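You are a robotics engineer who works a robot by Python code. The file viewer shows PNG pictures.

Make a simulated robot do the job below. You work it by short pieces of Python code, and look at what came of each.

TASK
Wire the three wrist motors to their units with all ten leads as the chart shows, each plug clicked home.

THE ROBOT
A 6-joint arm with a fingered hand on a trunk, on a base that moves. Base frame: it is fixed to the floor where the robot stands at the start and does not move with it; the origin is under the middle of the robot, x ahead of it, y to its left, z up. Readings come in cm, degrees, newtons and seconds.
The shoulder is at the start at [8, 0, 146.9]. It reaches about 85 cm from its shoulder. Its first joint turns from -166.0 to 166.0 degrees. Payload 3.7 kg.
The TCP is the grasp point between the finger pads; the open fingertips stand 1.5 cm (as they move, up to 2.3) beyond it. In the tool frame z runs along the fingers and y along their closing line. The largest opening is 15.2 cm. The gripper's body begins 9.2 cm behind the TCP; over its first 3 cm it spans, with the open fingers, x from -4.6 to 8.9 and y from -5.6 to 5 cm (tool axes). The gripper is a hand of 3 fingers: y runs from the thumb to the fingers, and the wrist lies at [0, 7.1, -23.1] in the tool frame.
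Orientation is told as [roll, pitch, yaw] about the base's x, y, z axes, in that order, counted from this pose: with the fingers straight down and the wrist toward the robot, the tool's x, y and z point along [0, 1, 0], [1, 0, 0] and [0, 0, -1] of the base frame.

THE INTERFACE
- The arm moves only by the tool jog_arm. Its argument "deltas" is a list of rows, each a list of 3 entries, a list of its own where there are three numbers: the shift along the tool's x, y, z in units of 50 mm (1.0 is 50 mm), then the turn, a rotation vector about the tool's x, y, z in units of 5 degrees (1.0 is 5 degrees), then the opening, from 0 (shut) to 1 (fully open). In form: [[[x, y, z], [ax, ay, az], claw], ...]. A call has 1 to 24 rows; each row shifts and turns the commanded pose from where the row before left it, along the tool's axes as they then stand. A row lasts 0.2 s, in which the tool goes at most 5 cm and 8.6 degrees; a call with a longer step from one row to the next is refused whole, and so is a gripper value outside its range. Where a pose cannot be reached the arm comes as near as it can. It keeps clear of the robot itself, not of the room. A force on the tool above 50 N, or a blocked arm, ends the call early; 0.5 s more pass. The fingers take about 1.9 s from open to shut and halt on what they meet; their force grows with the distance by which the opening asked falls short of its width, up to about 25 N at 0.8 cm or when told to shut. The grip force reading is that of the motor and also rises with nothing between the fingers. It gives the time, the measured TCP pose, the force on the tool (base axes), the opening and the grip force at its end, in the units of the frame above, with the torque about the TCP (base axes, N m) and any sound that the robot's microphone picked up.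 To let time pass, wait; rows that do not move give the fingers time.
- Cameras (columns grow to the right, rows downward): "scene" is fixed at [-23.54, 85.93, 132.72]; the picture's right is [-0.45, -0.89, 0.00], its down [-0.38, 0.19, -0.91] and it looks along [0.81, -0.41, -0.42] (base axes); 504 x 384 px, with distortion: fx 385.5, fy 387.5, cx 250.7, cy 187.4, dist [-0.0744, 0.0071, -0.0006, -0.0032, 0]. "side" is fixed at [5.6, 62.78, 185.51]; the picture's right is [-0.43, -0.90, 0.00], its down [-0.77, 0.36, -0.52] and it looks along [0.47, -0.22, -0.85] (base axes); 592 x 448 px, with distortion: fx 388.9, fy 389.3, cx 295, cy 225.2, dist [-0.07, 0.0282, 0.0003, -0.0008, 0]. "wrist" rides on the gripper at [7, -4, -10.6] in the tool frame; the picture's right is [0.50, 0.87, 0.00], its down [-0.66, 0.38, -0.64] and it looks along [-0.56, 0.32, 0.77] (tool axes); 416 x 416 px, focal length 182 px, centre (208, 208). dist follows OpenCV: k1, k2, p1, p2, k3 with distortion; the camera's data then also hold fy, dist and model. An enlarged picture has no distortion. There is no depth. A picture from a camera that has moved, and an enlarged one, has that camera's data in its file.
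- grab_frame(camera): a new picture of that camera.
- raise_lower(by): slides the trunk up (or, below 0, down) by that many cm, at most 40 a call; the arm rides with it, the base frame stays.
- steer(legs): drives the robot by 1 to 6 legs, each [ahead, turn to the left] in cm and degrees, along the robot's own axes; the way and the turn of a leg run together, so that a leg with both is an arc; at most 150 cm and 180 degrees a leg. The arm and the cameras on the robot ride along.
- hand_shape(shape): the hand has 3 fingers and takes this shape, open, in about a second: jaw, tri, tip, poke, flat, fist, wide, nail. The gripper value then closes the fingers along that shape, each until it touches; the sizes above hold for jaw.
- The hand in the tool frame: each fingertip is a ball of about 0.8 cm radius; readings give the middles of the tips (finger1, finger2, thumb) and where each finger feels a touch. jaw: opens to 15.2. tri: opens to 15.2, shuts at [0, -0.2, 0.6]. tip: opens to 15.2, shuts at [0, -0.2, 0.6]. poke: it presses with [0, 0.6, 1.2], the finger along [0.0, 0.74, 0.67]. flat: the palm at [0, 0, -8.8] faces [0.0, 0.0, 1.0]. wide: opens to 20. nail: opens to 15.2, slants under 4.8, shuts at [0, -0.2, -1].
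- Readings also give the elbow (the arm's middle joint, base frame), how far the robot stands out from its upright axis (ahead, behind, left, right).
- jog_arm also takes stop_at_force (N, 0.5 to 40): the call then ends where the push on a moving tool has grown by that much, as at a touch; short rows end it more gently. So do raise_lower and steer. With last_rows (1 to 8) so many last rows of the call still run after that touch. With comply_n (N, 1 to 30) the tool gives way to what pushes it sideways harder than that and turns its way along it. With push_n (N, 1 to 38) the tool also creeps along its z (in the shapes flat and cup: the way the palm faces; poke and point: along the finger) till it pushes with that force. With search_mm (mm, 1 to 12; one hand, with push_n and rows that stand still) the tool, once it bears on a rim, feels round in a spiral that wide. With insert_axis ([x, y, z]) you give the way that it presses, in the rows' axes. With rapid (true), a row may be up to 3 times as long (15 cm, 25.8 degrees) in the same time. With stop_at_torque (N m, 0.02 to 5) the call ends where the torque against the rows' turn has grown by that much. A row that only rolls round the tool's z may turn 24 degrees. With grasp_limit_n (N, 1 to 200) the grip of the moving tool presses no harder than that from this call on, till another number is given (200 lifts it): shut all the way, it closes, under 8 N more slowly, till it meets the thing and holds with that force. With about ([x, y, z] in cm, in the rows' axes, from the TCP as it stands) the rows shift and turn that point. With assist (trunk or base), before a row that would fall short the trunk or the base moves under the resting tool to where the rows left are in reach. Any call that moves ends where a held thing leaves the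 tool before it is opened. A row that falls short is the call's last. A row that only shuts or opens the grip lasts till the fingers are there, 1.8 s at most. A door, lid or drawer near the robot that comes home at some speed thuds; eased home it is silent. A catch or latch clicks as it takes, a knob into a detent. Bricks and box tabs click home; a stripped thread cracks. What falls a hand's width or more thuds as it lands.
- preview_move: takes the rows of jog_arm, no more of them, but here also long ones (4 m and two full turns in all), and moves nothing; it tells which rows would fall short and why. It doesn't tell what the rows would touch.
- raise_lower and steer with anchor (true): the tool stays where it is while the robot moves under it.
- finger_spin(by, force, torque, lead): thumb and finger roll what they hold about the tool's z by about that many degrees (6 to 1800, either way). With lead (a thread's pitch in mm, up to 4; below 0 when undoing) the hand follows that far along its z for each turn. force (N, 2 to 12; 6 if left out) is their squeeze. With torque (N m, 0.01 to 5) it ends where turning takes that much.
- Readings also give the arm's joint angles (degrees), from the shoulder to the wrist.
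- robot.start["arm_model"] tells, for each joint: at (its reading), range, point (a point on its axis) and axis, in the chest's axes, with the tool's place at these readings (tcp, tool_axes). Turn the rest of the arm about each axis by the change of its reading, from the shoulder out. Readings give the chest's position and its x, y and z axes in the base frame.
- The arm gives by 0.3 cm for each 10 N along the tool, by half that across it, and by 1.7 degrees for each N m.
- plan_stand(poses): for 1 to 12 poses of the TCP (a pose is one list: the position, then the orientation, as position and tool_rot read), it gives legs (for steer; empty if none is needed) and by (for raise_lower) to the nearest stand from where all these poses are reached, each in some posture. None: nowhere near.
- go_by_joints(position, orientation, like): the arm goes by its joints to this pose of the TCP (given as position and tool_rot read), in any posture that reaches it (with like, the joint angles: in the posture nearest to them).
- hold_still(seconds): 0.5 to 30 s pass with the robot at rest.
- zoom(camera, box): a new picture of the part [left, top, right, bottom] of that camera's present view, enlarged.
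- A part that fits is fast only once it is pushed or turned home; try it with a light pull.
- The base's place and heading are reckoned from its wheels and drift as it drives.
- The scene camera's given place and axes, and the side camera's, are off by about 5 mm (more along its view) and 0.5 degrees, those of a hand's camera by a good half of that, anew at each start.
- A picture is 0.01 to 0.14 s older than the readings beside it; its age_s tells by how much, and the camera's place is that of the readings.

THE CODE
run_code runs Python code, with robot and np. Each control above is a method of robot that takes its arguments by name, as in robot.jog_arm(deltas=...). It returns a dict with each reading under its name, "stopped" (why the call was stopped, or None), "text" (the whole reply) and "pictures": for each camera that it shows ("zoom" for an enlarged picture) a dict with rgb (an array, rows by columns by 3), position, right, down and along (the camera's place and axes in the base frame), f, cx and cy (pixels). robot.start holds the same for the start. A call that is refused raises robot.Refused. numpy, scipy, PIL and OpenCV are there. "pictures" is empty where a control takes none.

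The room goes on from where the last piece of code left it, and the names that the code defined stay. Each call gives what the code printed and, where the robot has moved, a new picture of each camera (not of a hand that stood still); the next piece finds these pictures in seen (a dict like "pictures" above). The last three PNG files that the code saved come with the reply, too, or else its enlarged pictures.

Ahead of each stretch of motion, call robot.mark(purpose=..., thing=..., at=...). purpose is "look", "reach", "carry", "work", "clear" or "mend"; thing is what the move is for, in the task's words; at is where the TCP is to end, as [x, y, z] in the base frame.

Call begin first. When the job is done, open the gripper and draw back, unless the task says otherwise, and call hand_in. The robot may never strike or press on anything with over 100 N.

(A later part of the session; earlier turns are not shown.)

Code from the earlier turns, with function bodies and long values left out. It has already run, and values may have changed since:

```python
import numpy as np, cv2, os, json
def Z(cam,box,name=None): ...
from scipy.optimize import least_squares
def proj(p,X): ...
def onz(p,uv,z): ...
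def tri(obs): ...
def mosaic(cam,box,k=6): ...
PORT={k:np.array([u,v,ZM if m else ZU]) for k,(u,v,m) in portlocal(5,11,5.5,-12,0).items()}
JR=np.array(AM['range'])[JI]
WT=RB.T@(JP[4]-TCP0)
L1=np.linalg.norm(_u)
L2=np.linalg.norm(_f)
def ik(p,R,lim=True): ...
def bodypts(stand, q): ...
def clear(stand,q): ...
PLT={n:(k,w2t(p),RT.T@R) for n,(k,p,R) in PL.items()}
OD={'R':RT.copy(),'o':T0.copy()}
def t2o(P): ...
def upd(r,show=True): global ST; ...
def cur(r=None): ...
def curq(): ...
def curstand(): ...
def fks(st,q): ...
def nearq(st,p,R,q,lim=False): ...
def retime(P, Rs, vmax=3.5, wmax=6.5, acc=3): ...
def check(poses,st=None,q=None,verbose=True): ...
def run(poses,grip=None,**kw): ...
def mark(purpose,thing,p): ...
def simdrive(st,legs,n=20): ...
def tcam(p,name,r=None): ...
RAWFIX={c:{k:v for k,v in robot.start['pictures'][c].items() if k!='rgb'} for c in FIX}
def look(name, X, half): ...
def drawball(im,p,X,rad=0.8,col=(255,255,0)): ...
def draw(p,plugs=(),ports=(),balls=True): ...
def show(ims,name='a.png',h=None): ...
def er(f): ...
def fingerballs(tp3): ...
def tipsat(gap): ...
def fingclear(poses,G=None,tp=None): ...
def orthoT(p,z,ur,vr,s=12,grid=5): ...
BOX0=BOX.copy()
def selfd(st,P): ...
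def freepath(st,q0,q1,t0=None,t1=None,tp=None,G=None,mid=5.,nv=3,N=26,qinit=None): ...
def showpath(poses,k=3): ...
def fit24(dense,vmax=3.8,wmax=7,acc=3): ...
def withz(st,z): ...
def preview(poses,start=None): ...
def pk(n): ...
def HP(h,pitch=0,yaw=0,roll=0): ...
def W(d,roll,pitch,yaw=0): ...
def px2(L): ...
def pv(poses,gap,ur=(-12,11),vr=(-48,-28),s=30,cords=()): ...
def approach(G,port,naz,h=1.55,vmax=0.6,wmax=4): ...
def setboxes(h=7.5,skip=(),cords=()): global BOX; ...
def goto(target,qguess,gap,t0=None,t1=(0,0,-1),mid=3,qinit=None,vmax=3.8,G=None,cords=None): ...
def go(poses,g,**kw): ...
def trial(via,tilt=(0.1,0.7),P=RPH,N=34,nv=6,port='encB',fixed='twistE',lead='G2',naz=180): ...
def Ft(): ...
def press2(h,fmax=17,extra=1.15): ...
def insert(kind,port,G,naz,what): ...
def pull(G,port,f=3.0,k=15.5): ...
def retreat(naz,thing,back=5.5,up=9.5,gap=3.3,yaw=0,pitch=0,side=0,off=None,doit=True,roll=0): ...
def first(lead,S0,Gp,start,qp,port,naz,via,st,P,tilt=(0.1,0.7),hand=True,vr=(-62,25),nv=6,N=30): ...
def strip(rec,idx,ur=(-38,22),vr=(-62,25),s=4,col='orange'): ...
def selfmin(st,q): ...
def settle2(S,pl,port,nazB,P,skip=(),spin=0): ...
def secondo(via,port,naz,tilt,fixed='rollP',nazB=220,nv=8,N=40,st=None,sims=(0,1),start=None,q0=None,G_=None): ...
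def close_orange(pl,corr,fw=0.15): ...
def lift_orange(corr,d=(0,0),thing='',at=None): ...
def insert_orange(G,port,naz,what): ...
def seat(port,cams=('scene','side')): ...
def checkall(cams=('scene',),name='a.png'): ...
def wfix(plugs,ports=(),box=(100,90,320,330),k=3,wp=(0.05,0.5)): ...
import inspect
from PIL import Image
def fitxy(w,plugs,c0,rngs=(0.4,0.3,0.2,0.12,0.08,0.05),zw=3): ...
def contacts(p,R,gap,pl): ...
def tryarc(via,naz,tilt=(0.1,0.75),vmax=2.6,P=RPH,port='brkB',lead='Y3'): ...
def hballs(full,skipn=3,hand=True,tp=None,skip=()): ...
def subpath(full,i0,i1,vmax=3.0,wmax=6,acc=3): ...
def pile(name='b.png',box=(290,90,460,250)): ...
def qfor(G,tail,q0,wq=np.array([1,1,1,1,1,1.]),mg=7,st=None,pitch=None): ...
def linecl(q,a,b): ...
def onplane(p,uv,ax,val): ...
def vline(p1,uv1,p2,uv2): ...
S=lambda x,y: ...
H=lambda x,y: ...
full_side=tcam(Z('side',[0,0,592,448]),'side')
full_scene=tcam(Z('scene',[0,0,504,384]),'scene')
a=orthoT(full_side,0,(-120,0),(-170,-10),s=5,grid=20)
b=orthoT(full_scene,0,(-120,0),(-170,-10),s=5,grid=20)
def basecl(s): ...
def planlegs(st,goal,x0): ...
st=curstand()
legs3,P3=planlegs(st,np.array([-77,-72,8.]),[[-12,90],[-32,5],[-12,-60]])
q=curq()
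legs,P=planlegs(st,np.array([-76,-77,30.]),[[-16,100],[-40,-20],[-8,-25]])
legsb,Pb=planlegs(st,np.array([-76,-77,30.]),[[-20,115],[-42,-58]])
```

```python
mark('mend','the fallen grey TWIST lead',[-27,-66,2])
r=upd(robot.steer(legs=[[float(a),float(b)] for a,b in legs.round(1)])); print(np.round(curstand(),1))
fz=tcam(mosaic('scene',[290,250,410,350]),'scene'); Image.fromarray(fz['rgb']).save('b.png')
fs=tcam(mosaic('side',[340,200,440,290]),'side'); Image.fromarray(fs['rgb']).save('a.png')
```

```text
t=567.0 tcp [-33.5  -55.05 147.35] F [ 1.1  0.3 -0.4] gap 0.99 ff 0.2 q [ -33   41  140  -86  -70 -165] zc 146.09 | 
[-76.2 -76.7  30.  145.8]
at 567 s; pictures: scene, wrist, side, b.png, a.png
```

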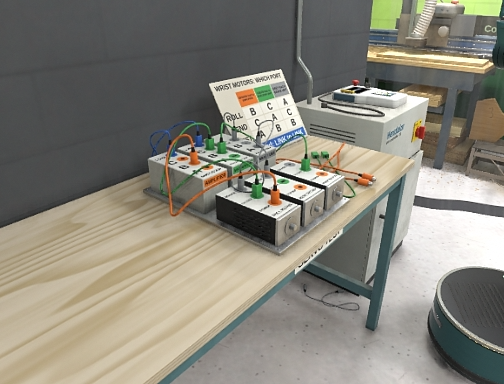

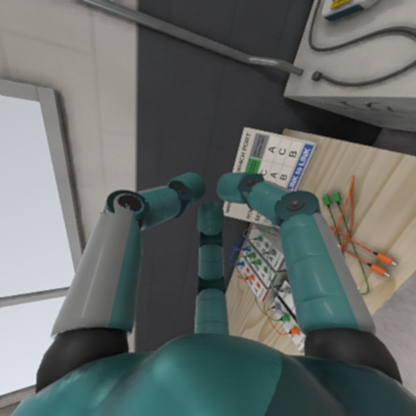

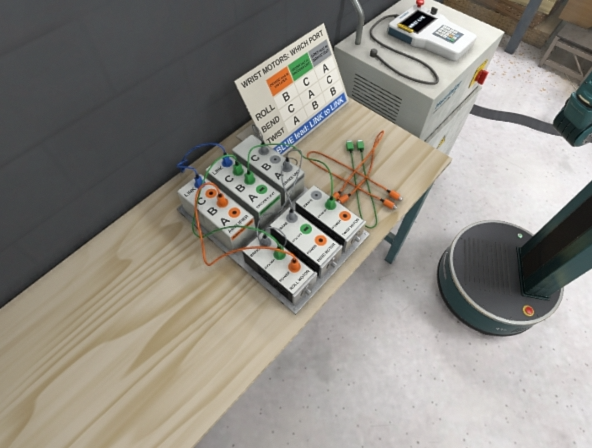

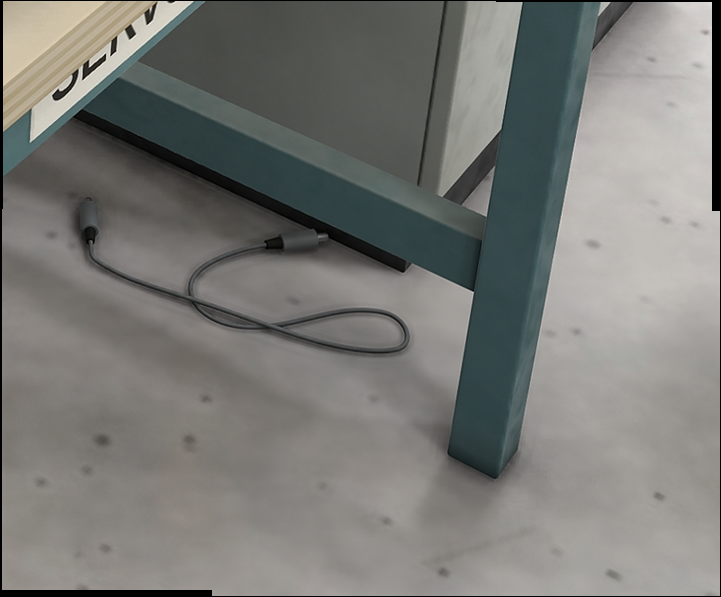

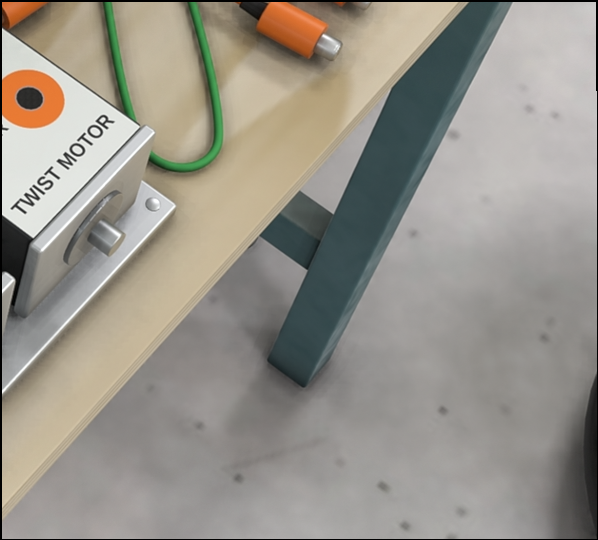

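```python
print('foot',tri([(fs,(305,387)),(fz,(497,478))]),tri([(fs,(268,360)),(fz,(447,454))]),tri([(fs,(238,478)),(fz,(443,572))]))
im=orthoT(fz,0.2,(-40,15),(-85,-45),s=18,grid=5); Image.fromarray(im).save('a.png')
b1=look('side',[-76,-77,25],32); b2=look('scene',[-60,-77,25],22); show([b1['rgb'],b2['rgb']],'b.png',h=768); print(b1['rgb'].shape,b2['rgb'].shape)
```

```text
foot (array([-32.01924692, -55.49954292,   0.20483978]), [0.015189948593380782, 0.015189948593374015]) (array([-2.79720652e+01, -5.55524556e+01,  6.78472085e-03]), [0.07823775038602834, 0.07823775038605138]) (array([-32.68577664, -44.49066602,   0.06093458]), [0.024300671625614504, 0.02430067162559315])
(450, 592, 3) (383, 504, 3)
at 567 s; pictures: a.png
```

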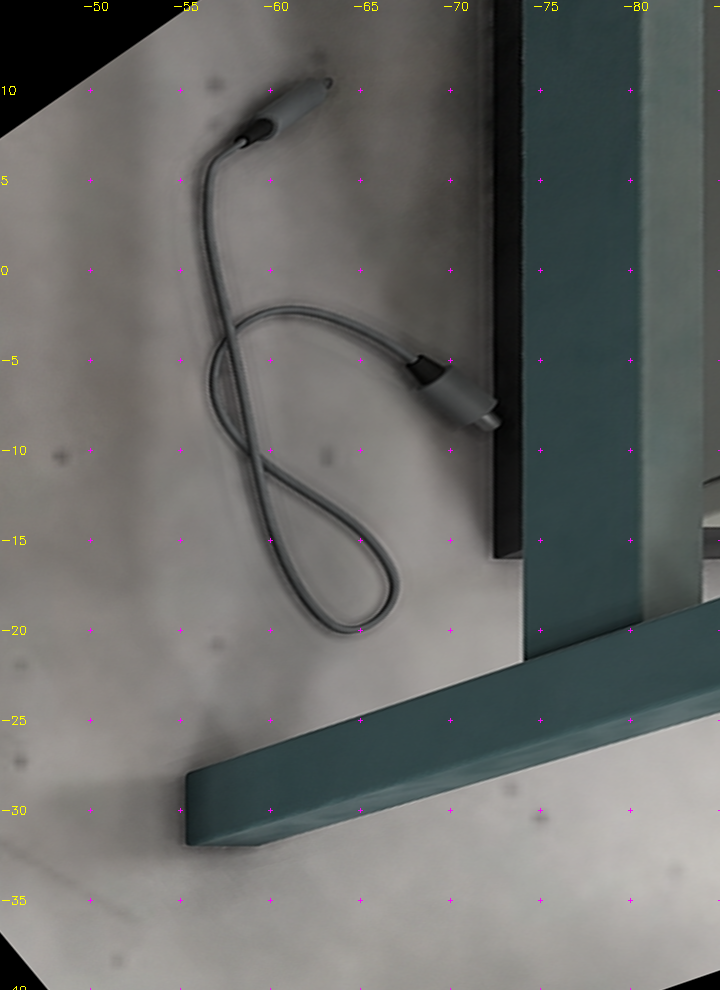

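```python
import copy
OD0=copy.deepcopy(OD)
c1=tcam(mosaic('scene',[350,90,450,290],k=4),'scene'); c2=tcam(mosaic('side',[400,30,520,200],k=4),'side')
print(c1['rgb'].shape,c2['rgb'].shape); Image.fromarray(c1['rgb']).save('a.png'); Image.fromarray(c2['rgb']).save('b.png')
raw=mosaic('wrist',[220,140,416,360],k=3); w=tcam(raw,'wrist')
Image.fromarray(draw(w,[PLT[k] for k in('O1a','O1b','G3a','G3b')],list(PORT),False)).save('c.png')
```

```text
(786, 505, 3) (675, 595, 3)
at 567 s; pictures: a.png, b.png, c.png
```

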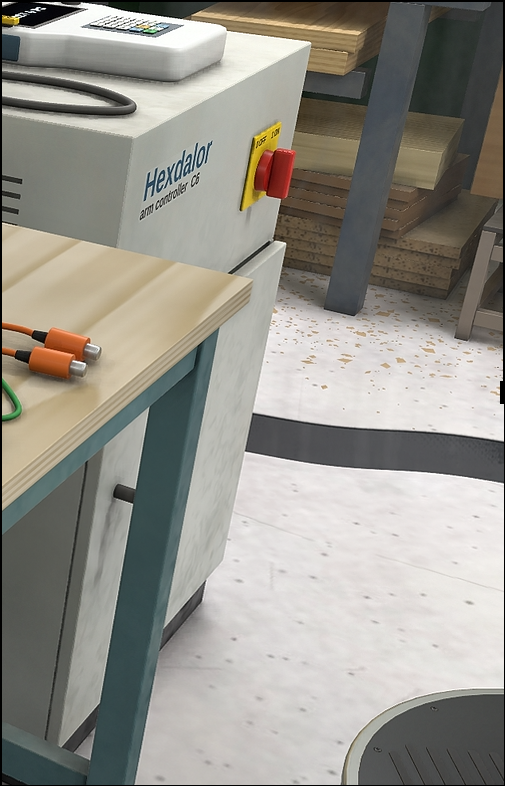

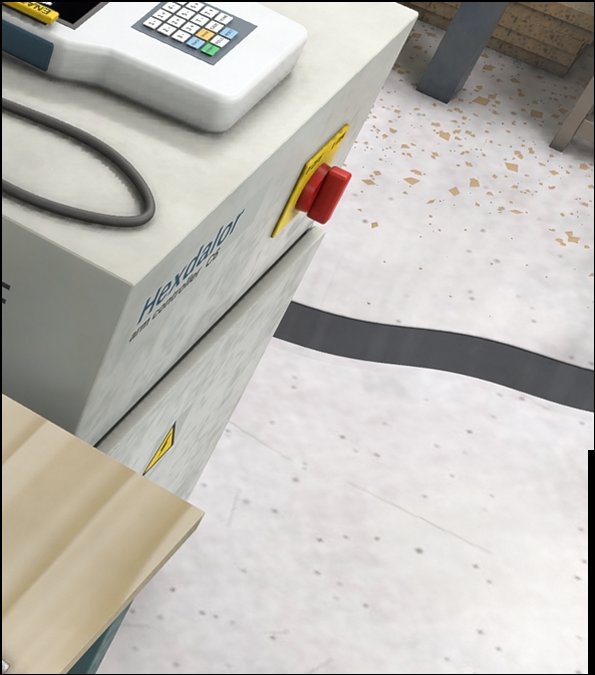

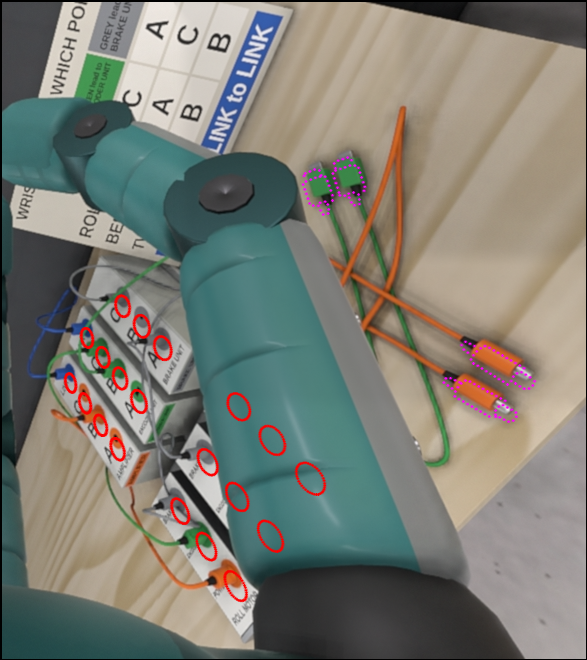

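```python
print('top near corner',tri([(c1,(133,138)),(c2,(133,285))]),'top far',tri([(c1,(311,42)),(c2,(418,14))]))
print('door top far',tri([(c1,(287,243)),(c2,(324,230))]))
print('switch',tri([(c1,(293,152)),(c2,(350,175))]))
# door's near vertical edge, on v=-70.5..-71.5
for v in(-70.4,-71,-71.5): print(v,'door front edge',onplane(c1,(62,745),1,v).round(1),onplane(c1,(101,480),1,v).round(1),'seam',onplane(c1,(47,735),1,v).round(1))
for v in(-76,-80): print('handle',onplane(c1,(115,492),1,v).round(1),onplane(c1,(135,496),1,v).round(1))
print('handle root on door',[onplane(c1,(116,492),0,u).round(1) for u in(-18,-19)])
b1=tcam(mosaic('side',[430,210,570,340],k=4),'side'); b2=tcam(mosaic('scene',[420,260,504,384],k=4),'scene'); show([b1['rgb'],b2['rgb']],'a.png',h=b1['rgb'].shape[0]); print(b1['rgb'].shape,b2['rgb'].shape)
```

```text
top near corner (array([-15.82556362, -72.83565791,  89.64844577]), [0.005556044341174899, 0.005556044341175774]) top far (array([ -16.03878088, -131.74099188,   89.89117499]), [0.007274387424823755, 0.007274387424825427])
door top far (array([ -17.68616563, -132.67574996,   61.42475438]), [0.18528876268660305, 0.1852887626866076])
switch (array([ -19.94546797, -118.9419893 ,   78.33657057]), [0.057235562352249185, 0.05723556235224209])
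-70.4 door front edge [-19.2 -70.4  11.8] [-18.9 -70.4  50.2] seam [-17.1 -70.4  12.3]
-71 door front edge [-19.  -71.   11.3] [-18.7 -71.   49.8] seam [-16.9 -71.   11.8]
-71.5 door front edge [-18.8 -71.5  10.9] [-18.5 -71.5  49.6] seam [-16.7 -71.5  11.4]
handle [-18.8 -76.   46.1] [-21.2 -76.   46.4]
handle [-17.4 -80.   43.8] [-19.9 -80.   44.1]
handle root on door [array([-18. , -78.7,  44.6]), array([-19. , -75.8,  46.2])]
(520, 592, 3) (489, 507, 3)
at 567 s; pictures: a.png
```

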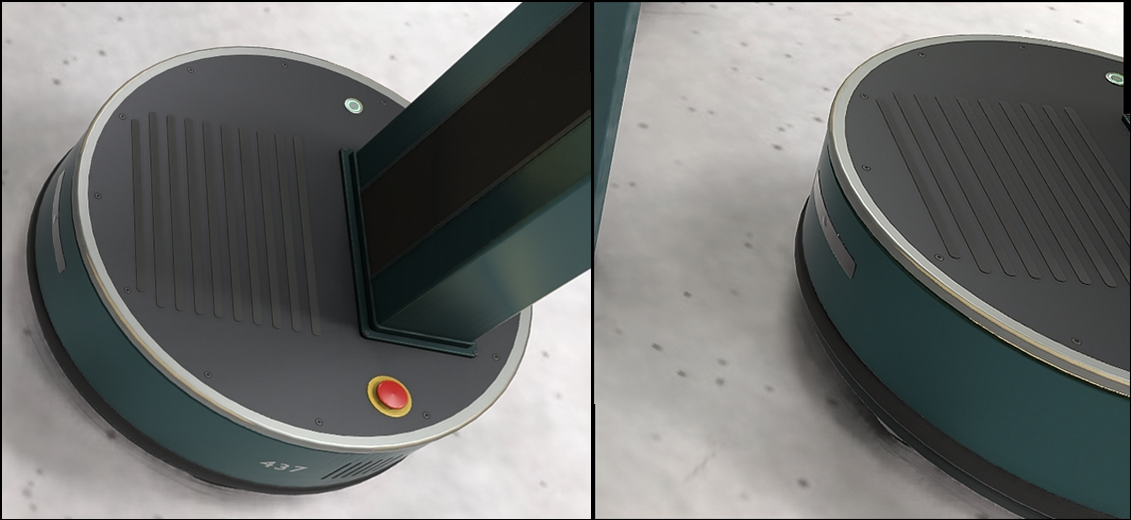

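```python
sc=np.array([onz(b1,np.array(x,float),24.77)[:2] for x in[(284,64),(191,70),(122,117),(98,196),(127,290),(207,374),(319,422),(426,415),(496,357)]])
st=curstand()
def scr(x): a=np.radians(x[2]+np.arange(9)*30-75); return np.c_[x[0]+x[3]*np.cos(a),x[1]+x[3]*np.sin(a)]
f=least_squares(lambda x:(scr(x)-sc).ravel(),[st[0],st[1],st[2],24]); print(f.x.round(2),np.abs(f.fun).max().round(2),np.round(st,2))
BOXT=BOX0.copy()
LOW=np.array([[-34.2,32,-60.2,130,74.3,81.9],[-32.2,-27.9,-59.5,-55.3,0,80],[-30,30,-59.3,-55.5,15.3,21.6],[-18.6,40,-133,-72,9.5,63],[-16,40,-133,-72.2,0,90.2],[-25,-16,-81,-75,40,56],[-21,-16,-124,-114,73,84],[-12,20,-125,-76,90,100],[31.5,60,-200,200,0,250]])
BOXF=np.vstack([LOW,BOXT[[1]],BOXT[4:]])
def basedist(st,P):
    d=np.stack([np.hypot(P[:,0]-st[0],P[:,1]-st[1])-26.8,P[:,2]-25],1); return np.linalg.norm(np.maximum(d,0),axis=1)+np.minimum(d.max(1),0)
def boxd(P,B):
    lo=B[:,0::2]; hi=B[:,1::2]; d=np.maximum(lo[None]-P[:,None],P[:,None]-hi[None]); return (np.linalg.norm(np.maximum(d,0),axis=2)+np.minimum(d.max(2),0))
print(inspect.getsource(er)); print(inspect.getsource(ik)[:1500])
```

```text
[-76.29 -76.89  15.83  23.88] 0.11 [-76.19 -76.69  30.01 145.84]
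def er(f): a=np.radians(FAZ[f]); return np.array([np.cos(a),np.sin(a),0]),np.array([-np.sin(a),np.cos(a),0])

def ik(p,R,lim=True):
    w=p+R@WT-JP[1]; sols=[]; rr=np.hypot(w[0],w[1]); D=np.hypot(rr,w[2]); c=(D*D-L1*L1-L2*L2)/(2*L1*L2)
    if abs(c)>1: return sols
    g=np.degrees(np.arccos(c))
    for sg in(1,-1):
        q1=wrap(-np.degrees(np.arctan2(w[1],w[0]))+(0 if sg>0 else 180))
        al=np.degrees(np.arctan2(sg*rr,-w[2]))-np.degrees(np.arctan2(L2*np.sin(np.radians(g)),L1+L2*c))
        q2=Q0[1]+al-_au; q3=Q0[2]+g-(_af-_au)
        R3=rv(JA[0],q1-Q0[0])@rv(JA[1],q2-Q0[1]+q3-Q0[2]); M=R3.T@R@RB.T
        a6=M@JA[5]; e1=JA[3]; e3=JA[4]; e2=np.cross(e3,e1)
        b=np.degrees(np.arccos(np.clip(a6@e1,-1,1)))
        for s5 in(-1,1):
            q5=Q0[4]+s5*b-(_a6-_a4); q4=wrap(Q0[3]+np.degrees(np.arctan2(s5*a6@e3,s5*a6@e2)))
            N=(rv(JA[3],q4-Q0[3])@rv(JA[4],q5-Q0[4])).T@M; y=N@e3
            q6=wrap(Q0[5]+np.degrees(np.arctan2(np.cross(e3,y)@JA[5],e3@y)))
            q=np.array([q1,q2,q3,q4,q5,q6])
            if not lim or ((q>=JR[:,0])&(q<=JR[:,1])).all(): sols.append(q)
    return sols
at 567 s; pictures: none, as the robot has not moved
```

```python
ZLOW=146.09-82.1-0.25
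def allpts(st,q,tp):
    p,R=fks(st,q); B=fingerballs(tp); P,r=bodypts(st,q); return np.vstack([B[:,:3]@R.T+p,P]),np.r_[B[:,3],r],p,R
def lowcl(st,q,tp):
    P,r,p,R=allpts(st,q,tp); d=boxd(P,BOXF).min(1)-r; b=np.minimum(basedist(st,P),selfd(st,P))-r; b[-4:]=99; return d,b,P[:,2]-r,p,R
tp0=tipsat(0.0); print(L1,L2,WT)
def hookfit(st,q0,tgt=(-17.5,-64.2),tp=tp0,need=3.5):
    def cost(q):
        d,b,fl,p,R=lowcl(st,q,tp); T=tp@R.T+p; m=np.minimum(q-JR[:,0],JR[:,1]-q); tilt=np.degrees(np.arccos(-R[2,2]))
        return np.r_[(T.mean(0)[:2]-tgt)*10,(T[:,2].min()-0.9)*10,np.maximum(need-d,0),np.maximum(need-b,0),np.maximum(8-m,0),max(28-q[2],0),max(15-abs(q[4]),0),tilt*0.02]
    q=least_squares(cost,q0,x_scale=10).x; d,b,fl,p,R=lowcl(st,q,tp); return q,np.sum(cost(q)**2),d.min(),b.min(),p,R
res={}
for nm,s in dict(now=withz(st,ZLOW),f4=(st[0]+4*0.866,st[1]+2,30,ZLOW),f7=(st[0]+7*0.866,st[1]+3.5,30,ZLOW)).items():
    L=[]
    for q6 in range(-160,170,40):
        for q4 in(-30,0,30):
            L.append(hookfit(s,np.array([18,10,35,q4,-70,q6],float)))
    L.sort(key=lambda x:x[1]); seen_=[]; res[nm]=L
    for q,c_,d,b,p,R in L:
        if any(np.abs(q-x).max()<8 for x in seen_): continue
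        seen_.append(q); 
        if len(seen_)<=4: print(nm,q.round(),'cost %.1f env %.1f self %.1f tilt %.0f lean az %.0f wristoff az %.0f'%(c_,d,b,np.degrees(np.arccos(-R[2,2])),np.degrees(np.arctan2(-R[1,2],-R[0,2]))%360,np.degrees(np.arctan2(R[1,1],R[0,1]))%360),'cam',(p+R@[7,-4,-10.6]).round(1))
```

```text
34.31467470339767 26.408303618369736 [  0.     7.07 -23.05]
now [ 22.  28.  45. -10. -70. -30.] cost 7.3 env 2.0 self 3.0 tilt 39 lean az 209 wristoff az 49 cam [-30.3 -64.8   6.5]
now [ 35.  31.  28.  49. -67.  -5.] cost 8.2 env 1.3 self 2.9 tilt 47 lean az 205 wristoff az 313 cam [-24.8 -60.4  12.3]
now [ 32.  30.  35.  37. -70.   7.] cost 8.8 env 1.4 self 3.4 tilt 40 lean az 200 wristoff az 318 cam [-24.2 -59.   12. ]
now [ 36.  30.  28.  69. -63.  25.] cost 9.5 env 1.5 self 2.5 tilt 37 lean az 204 wristoff az 281 cam [-18.6 -62.7  15. ]
f4 [ 42.  30.  28.  48. -77. -14.] cost 9.7 env 1.8 self 2.1 tilt 48 lean az 216 wristoff az 319 cam [-25.  -62.1  12.6]
f4 [ 24.  25.  52. -10. -82. -31.] cost 15.9 env 1.5 self 2.0 tilt 31 lean az 210 wristoff az 43 cam [-29.5 -64.    8.1]
f4 [ 27.  24.  53.  19. -83.  19.] cost 26.1 env 1.5 self 1.4 tilt 31 lean az 186 wristoff az 331 cam [-24.  -56.8  10.9]
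f4 [ 35.  23.  49.  56. -65.  65.] cost 35.0 env 1.6 self 0.3 tilt 20 lean az 201 wristoff az 263 cam [-13.9 -62.7  14.4]
f7 [ 47.  28.  27.  48. -83. -20.] cost 20.8 env 1.4 self 1.1 tilt 51 lean az 221 wristoff az 321 cam [-25.1 -63.2  12.8]
f7 [ 25.  23.  56. -11. -89. -32.] cost 31.0 env 1.3 self 1.4 tilt 26 lean az 211 wristoff az 40 cam [-28.8 -63.5   9.1]
f7 [ 27.  24.  55.  12. -92.  15.] cost 43.1 env 0.9 self 1.4 tilt 25 lean az 184 wristoff az 342 cam [-24.1 -56.7  10.7]
f7 [ 26.  24.  54.  18. -48. 150.] cost 53.9 env 0.1 self 1.5 tilt 6 lean az 15 wristoff az 206 cam [ -9.7 -68.5  11.5]
at 567 s; pictures: none, as the robot has not moved
```

```python
stL=withz(st,ZLOW)
names=['f1']*12+['f2']*12+['th']*12+['body','body2','cam','cambr','neck','neck2','wrist']+['fore']*6+['upper']*4
def hookfit2(st,q0,tilt0,tgt=(-17.6,-64.3),tp=tp0,need=3.0):
    def cost(q):
        d,b,fl,p,R=lowcl(st,q,tp); T=tp@R.T+p; m=np.minimum(q-JR[:,0],JR[:,1]-q); tilt=np.degrees(np.arccos(-R[2,2]))
        return np.r_[(T[2,:2]-tgt)*10,(T[:,2].min()-0.9)*10,np.maximum(need-d,0)**1.5,np.maximum(need-b,0)**1.5,np.maximum(8-m,0),max(28-q[2],0),(tilt-tilt0)*2]
    q=least_squares(cost,q0,x_scale=10).x; return (q,)+lowcl(st,q,tp)
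HK={}
for tilt0 in(22,26,30,34,38,42):
    q,d,b,fl,p,R=hookfit2(stL,np.array([22,28,45,-10,-70,-30.]),tilt0); HK[tilt0]=(q,p,R)
    P,r,_,_=allpts(stL,q,tp0); D=boxd(P,BOXF)-r[:,None]; o=np.argsort(D.min(1))[:4]
    print(tilt0,q.round(),[(names[i],int(D[i].argmin()),round(float(D[i].min()),1)) for i in o],'self',names[b.argmin()],b.min().round(1),'floor th',fl[24:36].round(1)[[0,2,4,7]],'cam',fl[38].round(1),'lean %.0f'%(np.degrees(np.arctan2(-R[1,2],-R[0,2]))%360))
```

```text
22 [ 20.  38.  28. -27. -61. -60.] [('body', 3, 0.3), ('fore', 1, 0.5), ('body2', 3, 0.6), ('fore', 1, 0.9)] self fore 8.3 floor th [-0.   0.8  1.5  3.1] cam 6.6 lean 231
26 [ 20.  38.  28. -22. -65. -49.] [('body', 3, 0.5), ('fore', 1, 0.9), ('body2', 3, 1.0), ('fore', 1, 1.4)] self fore 8.3 floor th [-0.   0.7  1.4  2.7] cam 6.2 lean 224
30 [ 21.  38.  27. -13. -70. -31.] [('body', 3, 1.4), ('fore', 1, 1.6), ('fore', 1, 1.9), ('body2', 3, 2.0)] self fore 8.4 floor th [-0.1  0.6  1.2  2.2] cam 6.1 lean 212
34 [ 22.  35.  34. -10. -71. -27.] [('body', 3, 1.7), ('fore', 1, 2.2), ('cam', 1, 2.3), ('body2', 3, 2.4)] self fore 6.5 floor th [-0.1  0.5  1.   1.8] cam 5.7 lean 209
38 [ 22.  30.  42.  -9. -70. -28.] [('body', 3, 2.0), ('cam', 1, 2.5), ('f2', 3, 2.6), ('wrist', 1, 2.6)] self fore 4.0 floor th [-0.2  0.4  0.8  1.3] cam 4.9 lean 208
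42 [ 22.  26.  47.  -8. -67. -28.] [('body', 3, 2.4), ('f2', 3, 2.5), ('cam', 1, 2.6), ('f2', 3, 2.6)] self fore 2.2 floor th [-0.2  0.3  0.7  0.9] cam 4.1 lean 207
at 567 s; pictures: none, as the robot has not moved
```

```python
qh,d,b,fl,ph,Rh=hookfit2(stL,HK[34][0],36); print(qh.round(),d.min().round(1),b.min().round(1),ph.round(2))
def posefit(st,q0,pos,tilt0,lean,tp=tp0,need=5,sweep=False,wq=0.02):
    zt=np.array([-np.sin(np.radians(tilt0))*np.cos(np.radians(lean)),-np.sin(np.radians(tilt0))*np.sin(np.radians(lean)),-np.cos(np.radians(tilt0))])
    def cost(q):
        d,b,fl,p,R=lowcl(st,q,tp); m=np.minimum(q-JR[:,0],JR[:,1]-q)
        r=[(p-pos)*1.0,(R[:,2]-zt)*10,np.maximum(need-d,0),np.maximum(need-b,0),np.maximum(8-m,0),[max(28-q[2],0)],(q-q0)*wq]
        if sweep:
            for dz in(15,30,45,60,70,82): r.append(np.maximum(need+1-lowcl(withz(st,st[3]+dz),q,tp)[0],0))
        return np.concatenate(r)
    q=least_squares(cost,q0,x_scale=10).x; return (q,)+lowcl(st,q,tp)
qs,d,b,fl,ps_,Rs_=posefit(stL,qh,np.array([-34,-74,13.]),20,215,sweep=True); print(qs.round(),ps_.round(1),d.min().round(1),b.min().round(1),np.degrees(np.arccos(-Rs_[2,2])).round())
print([round(float(lowcl(withz(stL,ZLOW+dz),qs,tp0)[0].min()),1) for dz in range(0,85,4)])
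BOX0=BOXF.copy(); BOX0=np.vstack([BOXT,LOW[1:]]); BOX0[0,4]=74.3; BOX0=np.delete(BOX0,3,0); setboxes(); print(BOX0.shape)
stH=curstand(); tgt=fks(stH,qs); q0=nearq(stH,*cur(),curq())
seg=freepath(stH,q0,qs,tp=tp0,mid=8); poses=fit24(seg,vmax=4.3,wmax=8); c=check(poses); showpath(poses); preview(poses)
```

```text
[ 22.  32.  38.  -9. -71. -27.] 1.9 5.1 [-17.42 -63.98   1.83]
[  27.    7.  110.  -31. -107. -101.] [-34.3 -73.4  14.7] 7.6 -1.3 12.0
[7.6, 7.4, 6.5, 5.6, 5.4, 5.4, 5.4, 5.4, 5.5, 5.5, 6.3, 6.3, 7.2, 9.3, 10.2, 10.2, 10.4, 11.0, 12.3, 14.2, 16.2, 18.0]
(17, 6)
  rows 16 margins [132.  73.   6.  78.   8.   8.] hand 19.8 arm 28.0 maxdq 5 end [  27.    7.  110.  -31. -107. -101.]
   [[-33, -55, 146], [-31, -59, 135], [-29, -63, 123], [-30, -67, 111], [-33, -71, 102], [-34, -73, 97]]
   preview: every row is in reach
at 567 s; pictures: scene, wrist, side
```

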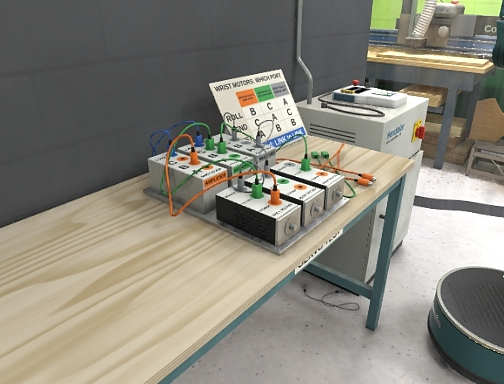

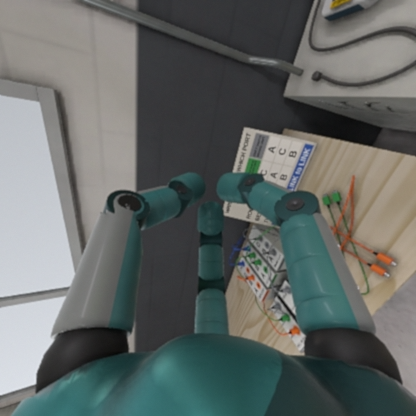

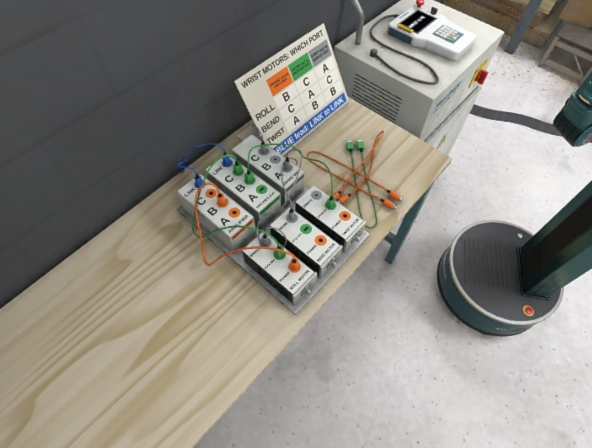

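```python
def posefit2(st,q0,pos,need=5,sweep=True,tp=tp0,wq=0.05):
    def cost(q):
        d,b,fl,p,R=lowcl(st,q,tp); m=np.minimum(q-JR[:,0],JR[:,1]-q)
        r=[(p-pos)*0.3,np.maximum(need-d,0)*2,np.maximum(need-b,0)*2,np.maximum(8-m,0),[max(28-q[2],0)],(q-q0)*wq]
        if sweep:
            for dz in(8,15,22,30,38,45,53,60,70,82): r.append(np.maximum(need-lowcl(withz(st,st[3]+dz),q,tp)[0],0)*2)
        return np.concatenate(r)
    q=least_squares(cost,q0,x_scale=10).x; return (q,)+lowcl(st,q,tp)
for pos in[(-30,-73,10),(-32,-73,16),(-30,-72,20)]:
    qs,d,b,fl,ps_,Rs_=posefit2(stL,qh,np.array(pos,float)); print(qs.round(),ps_.round(1),d.min().round(1),b.min().round(1),np.degrees(np.arccos(-Rs_[2,2])).round(),min(round(float(lowcl(withz(stL,ZLOW+dz),qs,tp0)[0].min()),1) for dz in range(0,85,2)))
# alternative: keep the hooking posture higher up by the trunk and come in with the trunk partly down
for dz in(0,5,10,15):
    s=withz(stL,ZLOW+dz); qs,d,b,fl,ps_,Rs_=posefit2(s,qh,np.array([-31,-73,8+dz],float)); print(dz,qs.round(),ps_.round(1),d.min().round(1),b.min().round(1),np.degrees(np.arccos(-Rs_[2,2])).round())
```

```text
[  20.   25.  136.  -61. -108. -162.] [-32.3 -80.9  39.4] 4.7 2.7 23.0 4.7
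[  20.   26.  137.  -62. -108. -164.] [-32.2 -81.   40.4] 4.7 3.0 24.0 4.7
[  17.   27.  139.  -64. -108. -162.] [-32.  -79.4  41.7] 4.8 3.3 26.0 4.8
0 [  53.   35.   28.   12. -107.  -43.] [-33.5 -75.9   3.6] 5.4 4.9 39.0
5 [  26.   11.   86.  -17. -107.  -61.] [-32.7 -68.6  11.3] 5.7 4.3 20.0
10 [ 17.  -2.  88. -32. -79. -34.] [-30.2 -70.   13.6] 6.2 5.0 38.0
15 [ 17.  -2.  88. -32. -79. -34.] [-30.2 -70.   18.5] 6.2 5.0 38.0
at 567 s; pictures: none, as the robot has not moved
```

```python
for pos,need in[((-26,-68,6),3),((-28,-69,6),3.5),((-30,-71,5),4),((-33,-76,5),4.5)]:
    qs,d,b,fl,ps_,Rs_=posefit2(stL,qh,np.array(pos,float),need=need); sw=[(round(float(lowcl(withz(stL,ZLOW+dz),qs,tp0)[0].min()),1),dz) for dz in range(0,85,2)]
    print(qs.round(),ps_.round(1),d.min().round(1),b.min().round(1),np.degrees(np.arccos(-Rs_[2,2])).round(),min(sw),'floor',fl.min().round(1))
    print('   ',robot.plan_stand(poses=[list(map(float,t2o(ps_)))+[0,0,0]])['text'][:100]) if False else None
```

```text
[ 23.  28.  44. -12. -98. -30.] [-29.6 -68.2  -0.3] 3.4 2.8 11.0 (2.6, 52) floor -2.0
[ 23.  30.  28. -15. -80. -35.] [-30.6 -68.4  -5. ] 3.8 2.8 14.0 (3.1, 56) floor -6.7
[ 24.  30.  27. -14. -84. -30.] [-33.1 -69.4  -5.5] 4.0 2.4 10.0 (3.3, 56) floor -7.1
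[ 24.  29.  26. -26. -92. -13.] [-35.3 -77.   -4.5] 4.3 2.0 12.0 (3.6, 22) floor -6.1
at 567 s; pictures: none, as the robot has not moved
```

```python
def hookfit3(st,q0,tilt0,tgt=(-17.6,-64.3),tp=tp0,need=3.0,zt=0.9,q3m=25,wt=2):
    def cost(q):
        d,b,fl,p,R=lowcl(st,q,tp); T=tp@R.T+p; m=np.minimum(q-JR[:,0],JR[:,1]-q); tilt=np.degrees(np.arccos(-R[2,2]))
        return np.r_[(T[2,:2]-tgt)*10,(T[:,2].min()-zt)*10,np.maximum(need-d,0)**1.5,np.maximum(need-b,0)**1.5,np.maximum(8-m,0),max(q3m-q[2],0)*2,(tilt-tilt0)*wt]
    q=least_squares(cost,q0,x_scale=10).x; return (q,)+lowcl(st,q,tp)
def posefit2(st,q0,pos,need=5,sweep=True,tp=tp0,wq=0.05):
    def cost(q):
        d,b,fl,p,R=lowcl(st,q,tp); m=np.minimum(q-JR[:,0],JR[:,1]-q)
        r=[(p-pos)*0.3,np.maximum(need-d,0)*2,np.maximum(need-b,0)*2,np.maximum(3-fl,0)*2,np.maximum(8-m,0),[max(28-q[2],0)],(q-q0)*wq]
        if sweep:
            for dz in(8,15,22,30,38,45,53,60,70,82): r.append(np.maximum(need-lowcl(withz(st,st[3]+dz),q,tp)[0],0)*2)
        return np.concatenate(r)
    q=least_squares(cost,q0,x_scale=10).x; return (q,)+lowcl(st,q,tp)
for dz in(2,3,4,5,7):
    s=withz(stL,ZLOW+dz)
    for t_ in(36,40):
        q,d,b,fl,p,R=hookfit3(s,qh,t_); print(dz,t_,q.round(),d.min().round(1),b.min().round(1),np.degrees(np.arccos(-R[2,2])).round())
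    qs,d,b,fl,ps_,Rs_=posefit2(s,qh,np.array([-27,-68,7.]),need=3.5); sw=[(round(float(lowcl(withz(s,s[3]+z),qs,tp0)[0].min()),1),z) for z in range(0,80,2)]
    print('     pre',qs.round(),ps_.round(1),d.min().round(1),b.min().round(1),np.degrees(np.arccos(-Rs_[2,2])).round(),min(sw),'floor',fl.min().round(1))
```

```text
2 36 [ 22.  36.  25. -13. -60. -29.] 1.8 8.3 36.0
2 40 [ 22.  32.  33. -10. -60. -26.] 2.2 6.0 40.0
     pre [  24.   19.   65.  -15. -105.  -42.] [-30.4 -68.3   4.7] 3.9 2.4 15.0 (3.2, 12) floor 3.0
3 36 [ 21.  34.  25. -23. -50. -42.] 1.2 7.7 36.0
3 40 [ 22.  34.  25. -14. -53. -29.] 2.1 7.6 40.0
     pre [  24.   18.   65.  -15. -101.  -42.] [-30.  -68.2   4.7] 4.0 3.0 17.0 (3.3, 64) floor 3.0
4 36 [ 21.  29.  28. -41. -35. -50.] 1.1 5.6 36.0
4 40 [ 21.  31.  25. -30. -40. -41.] 1.5 6.5 40.0
     pre [ 24.  17.  64. -15. -96. -42.] [-29.5 -68.1   4.7] 4.0 3.5 20.0 (3.3, 66) floor 3.0
5 36 [  19.   24.   25. -115.  -23.  -13.] 1.8 2.1 36.0
5 40 [ 20.  26.  25. -71. -24. -29.] 2.0 3.6 40.0
     pre [ 24.  16.  64. -15. -90. -41.] [-28.8 -68.1   4.8] 4.0 3.5 23.0 (3.3, 66) floor 3.0
7 36 [ 20.  25.  23. -96. -20. -22.] 1.4 4.3 35.0
7 40 [ 20.  26.  23. -82. -22. -23.] 1.7 4.4 39.0
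     pre [ 23.  15.  59. -16. -81. -39.] [-28.1 -68.1   4.8] 4.1 4.3 26.0 (3.4, 66) floor 3.0
at 567 s; pictures: none, as the robot has not moved
```

```python
s6=withz(stL,ZLOW+6.1); s2=withz(stL,ZLOW+2.3)
qh,d,b,fl,ph,Rh=hookfit3(s2,qh,38,q3m=27); print(qh.round(),d.min().round(1),b.min().round(1),[lowcl(withz(s2,s2[3]+z),qh,tp0)[0].min().round(1) for z in(1,2,3,3.8)])
qs,d,b,fl,ps_,Rs_=posefit2(s6,qh,np.array([-29,-69,8.]),need=4); print(qs.round(),ps_.round(1),d.min().round(1),b.min().round(1),min((round(float(lowcl(withz(s6,s6[3]+z),qs,tp0)[0].min()),1),z) for z in range(0,77,2)))
stH=curstand(); q0=nearq(stH,*cur(),curq())
seg=freepath(stH,q0,qs,tp=tp0,mid=6); poses=fit24(seg,vmax=4.3,wmax=8); c=check(poses); showpath(poses); print(fingclear(poses,tp=tp0))
if c and min(c['hand'],c['arm'])>4 and preview(poses):
    r=run(poses,grip=0.012); print(r['fingertips'])
```

```text
[ 22.  34.  27. -12. -58. -28.] 2.0 7.5 [np.float64(2.0), np.float64(2.0), np.float64(2.0), np.float64(2.0)]
[ 24.  17.  60. -16. -91. -47.] [-30.9 -68.3   4.7] 4.7 4.4 (3.9, 64)
  rows 22 margins [132.  80.   8.  78.  17.   8.] hand 9.7 arm 16.4 maxdq 7 end [ 24.  17.  60. -16. -91. -47.]
   [[-33, -55, 146], [-30, -57, 135], [-27, -59, 123], [-26, -62, 111], [-27, -65, 100], [-28, -68, 91], [-30, -69, 84], [-31, -68, 81]]
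4.55
   preview: every row is in reach
t=571.8 tcp [-30.65 -68.32  80.8 ] F [ 0.5 -0.6 -0.6] gap 0.01 ff 11.6 q [ 24  17  59 -16 -91 -47] zc 146.02 | joints allow a turn about the tool's z of: [230.0, -110.0]
   left [-0.28 -0.03 -0.11] 0.19
[[0.6, 0.43, 0.57], [-0.59, 0.28, 0.72], [-0.03, -0.6, 0.75]]
at 572 s; pictures: scene, wrist, side
```

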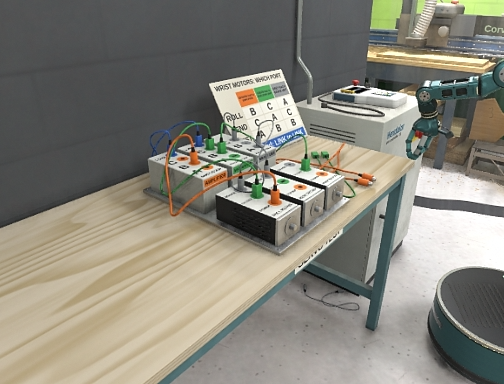

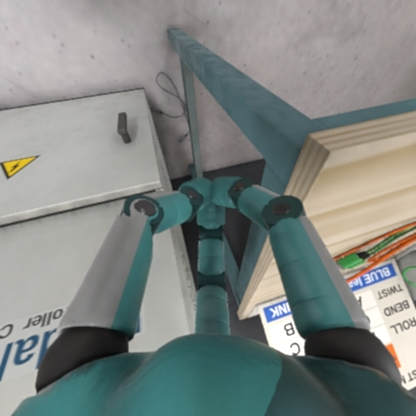

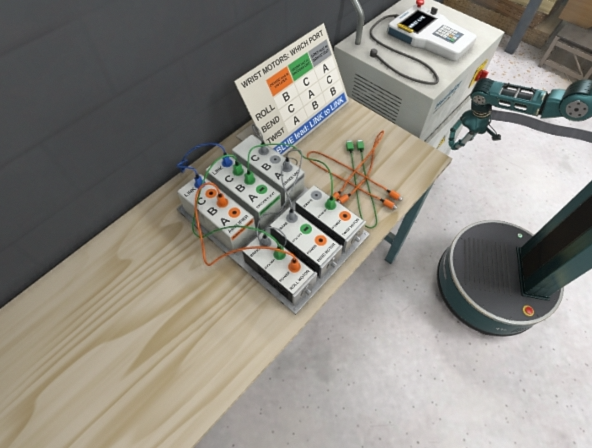

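```python
w=tcam(Z('wrist',[100,40,240,180]),'wrist'); im=np.ascontiguousarray(w['rgb']).copy()
def drawbox(im,p,B,col=(255,0,0)):
    import itertools
    C=np.array(list(itertools.product(B[0:2],B[2:4],B[4:6])))
    for i in range(8):
        for j in range(i):
            if (C[i]!=C[j]).sum()==1:
                L=np.linspace(C[i],C[j],40); L=L[(L-p['position'])@p['along']>3]
                if len(L)>1: cv2.polylines(im,[np.clip(proj(p,L),-5000,5000).astype(np.int32)],False,col,1,cv2.LINE_AA)
for B in LOW[[1,2,3,5]]: drawbox(im,w,B)
loop=np.array([(-10.5,-59.5),(-15,-60),(-18,-61.6),(-20,-64),(-19.3,-66),(-17.3,-66.9),(-14.5,-65.2),(-12,-61.8)]); loop=np.c_[loop,np.full(len(loop),0.2)]
for x in proj(w,loop): cv2.circle(im,(int(x[0]),int(x[1])),1,(255,255,0),-1)
Image.fromarray(cv2.resize(im,None,fx=2,fy=2,interpolation=cv2.INTER_CUBIC)).save('a.png')
s_=look('side',[-33,-66,85],14); im=np.ascontiguousarray(s_['rgb']).copy(); P,r_,_,_=allpts(curstand(),curq(),tp0)
for X,rr in zip(P[36:49],r_[36:49]): drawball(im,s_,X,rr) if 'r' in inspect.signature(drawball).parameters else None
Image.fromarray(cv2.resize(im,None,fx=1.6,fy=1.6,interpolation=cv2.INTER_CUBIC)).save('b.png')
```

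```text
at 572 s; pictures: a.png, b.png
```

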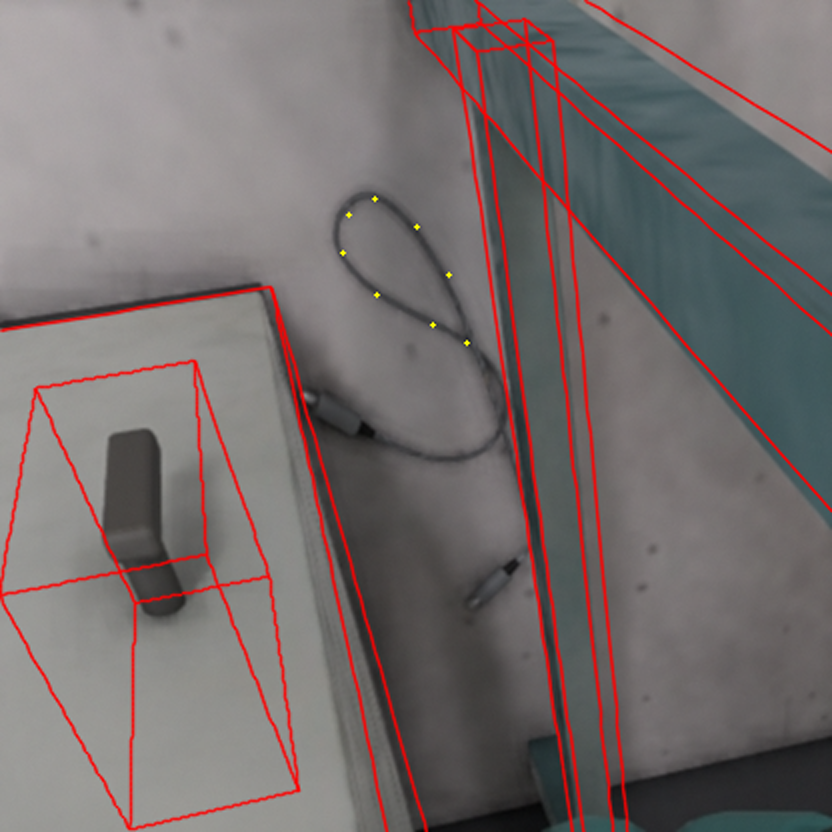

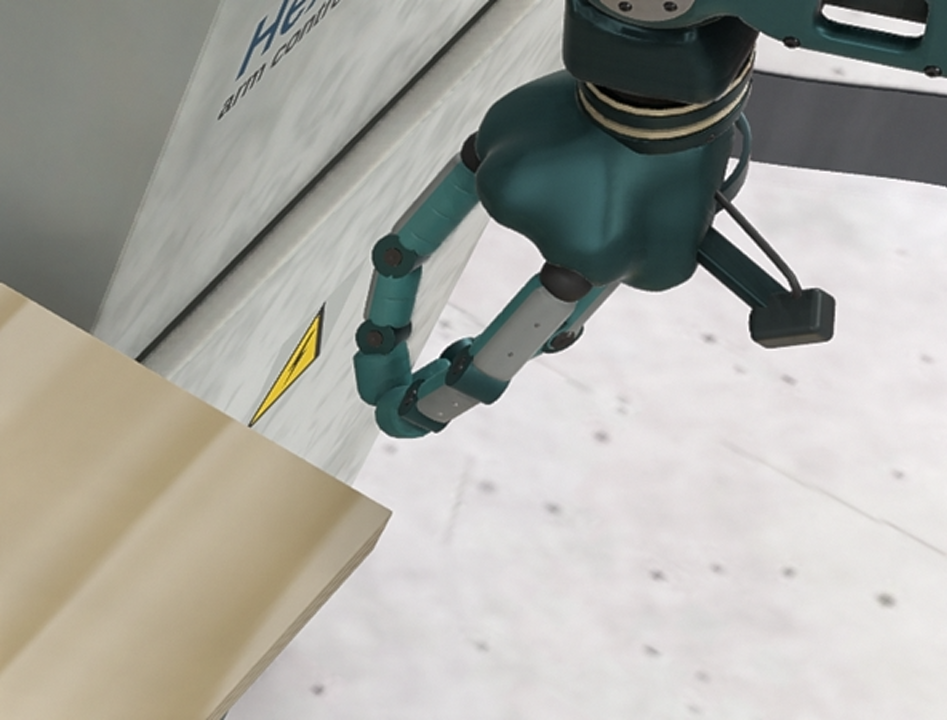

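```python
r=upd(robot.raise_lower(by=-40))
if not r['stopped']: r=upd(robot.raise_lower(by=-36))
print(r['text'])
```

```text
t=577.1 tcp [-30.83 -68.48  40.78] F [-0.2 -1.   0.2] gap 0.01 ff 10.3 q [ 24  17  59 -16 -91 -47] zc 106.01 | 
t=581.9 tcp [-30.79 -68.36   4.83] F [ 0.5  0.7 -0.3] gap 0.01 ff 11.0 q [ 24  17  59 -16 -90 -47] zc 70.3 | 
time: 581.9
position: [68.05, -33.4, 5.08]
tool_rot: [-0.1, -18.9, 76.6]
force: [0.2, 0.8, -0.3]
moment: [0.01, -0.01, -0.01]
finger_gap: 0.01
finger_force: 11.0
shape: jaw
fingertips: [[0.6, 0.43, 0.57], [-0.59, 0.28, 0.72], [-0.03, -0.6, 0.75]]
joint angles: [24.3, 17.4, 0.0, 58.9, -15.9, -90.5, -47.2]
elbow: [46.16, -45.65, 38.77]
trunk travel left (down, up): [-6.1, 77.9]
robot x, y, heading: [29.11, -58.24, 51.7]
stands out: [48.4, 26.8, 30.4, 30.4]
chest position: [29.09, -58.09, 70.3]
chest axes: [[0.6184, 0.7859, 0.0], [-0.7859, 0.6184, 0.0], [0.0, 0.0, 1.0]]
at 582 s; pictures: scene, wrist, side
```

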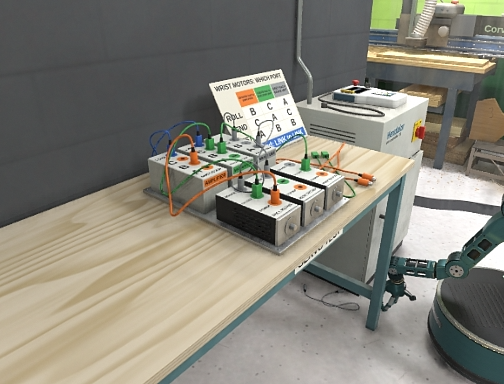

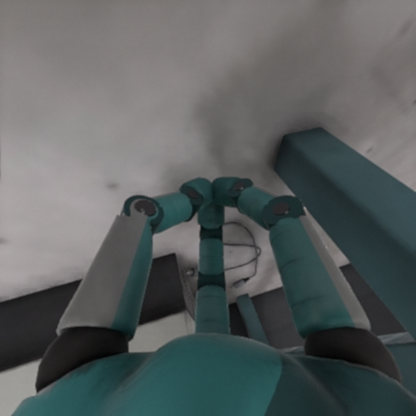

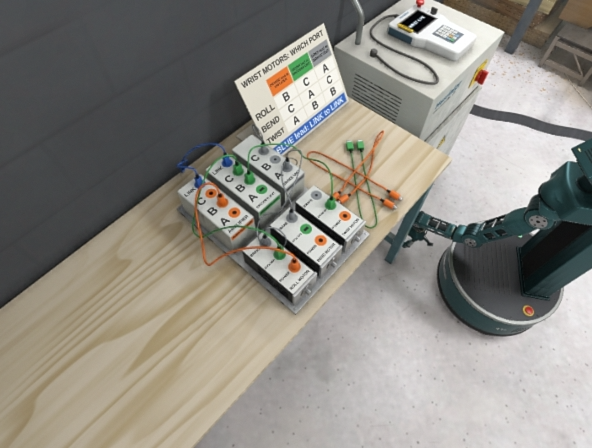

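```python
w=tcam(mosaic('wrist',[130,100,370,320],k=3),'wrist'); im=np.ascontiguousarray(w['rgb']).copy()
drawbox(im,w,[-32,-28,-59.45,-55.45,0.05,30]); drawbox(im,w,[-16,30,-130,-72.4,0.05,9.5]); drawbox(im,w,LOW[2])
for x in proj(w,loop): cv2.circle(im,(int(x[0]),int(x[1])),2,(255,255,0),-1)
Image.fromarray(cv2.resize(im,None,fx=1.4,fy=1.4,interpolation=cv2.INTER_CUBIC)).save('a.png')
s_=tcam(Z('scene',[350,250,434,314]),'scene'); Image.fromarray(cv2.resize(draw(s_),None,fx=2,fy=2,interpolation=cv2.INTER_CUBIC)).save('b.png')
st=curstand(); q0=nearq(st,*cur(),curq()); print(np.round(st,2),q0.round(1))
seg=freepath(st,q0,qh,tp=tp0,mid=3.5); poses=retime(*seg,vmax=1.6,wmax=4,acc=2); c=check(poses)
for q in c['Q']:
    d,b,fl,p,R=lowcl(st,q,tp0); print(p.round(1),names[d.argmin()],d.min().round(1),b.min().round(1),fl.min().round(1))
preview(poses)
```

```text
[-76.13 -76.84  30.03  70.05] [ 24.2  17.4  59.  -15.8 -90.4 -47.1]
  rows 16 margins [140.  83.  25. 141.  26. 124.] hand 1.8 arm 2.5 maxdq 5 end [ 22.  34.  27. -12. -58. -28.]
[-30.1 -68.1   4.8] wrist 4.4 4.7 3.0
[-28.8 -67.8   4.8] wrist 4.0 4.7 3.0
[-27.7 -67.7   4.7] wrist 3.8 4.6 2.9
[-26.5 -67.5   4.7] wrist 3.6 4.5 2.9
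[-25.3 -67.4   4.8] wrist 3.5 4.3 3.0
[-24.1 -67.2   4.9] wrist 3.5 4.1 3.1
[-22.9 -66.9   5.1] wrist 3.5 3.9 3.3
[-21.6 -66.5   5.4] f2 3.4 3.9 3.5
[-20.4 -66.    5.6] f2 3.2 4.0 3.7
[-19.6 -65.6   5.6] f2 3.0 4.4 3.7
[-19.  -65.2   5.6] f2 2.8 5.0 3.7
[-18.5 -65.    5.6] f2 2.6 5.7 3.6
[-18.1 -64.7   5.5] body 2.4 6.7 3.5
[-17.8 -64.5   5.5] body 2.2 8.1 3.5
[-17.5 -64.2   5.7] body 2.0 9.9 3.7
[-17.5 -64.1   5.9] body 1.8 11.1 3.9
   preview: every row is in reach
at 582 s; pictures: scene, wrist, side, a.png, b.png
```

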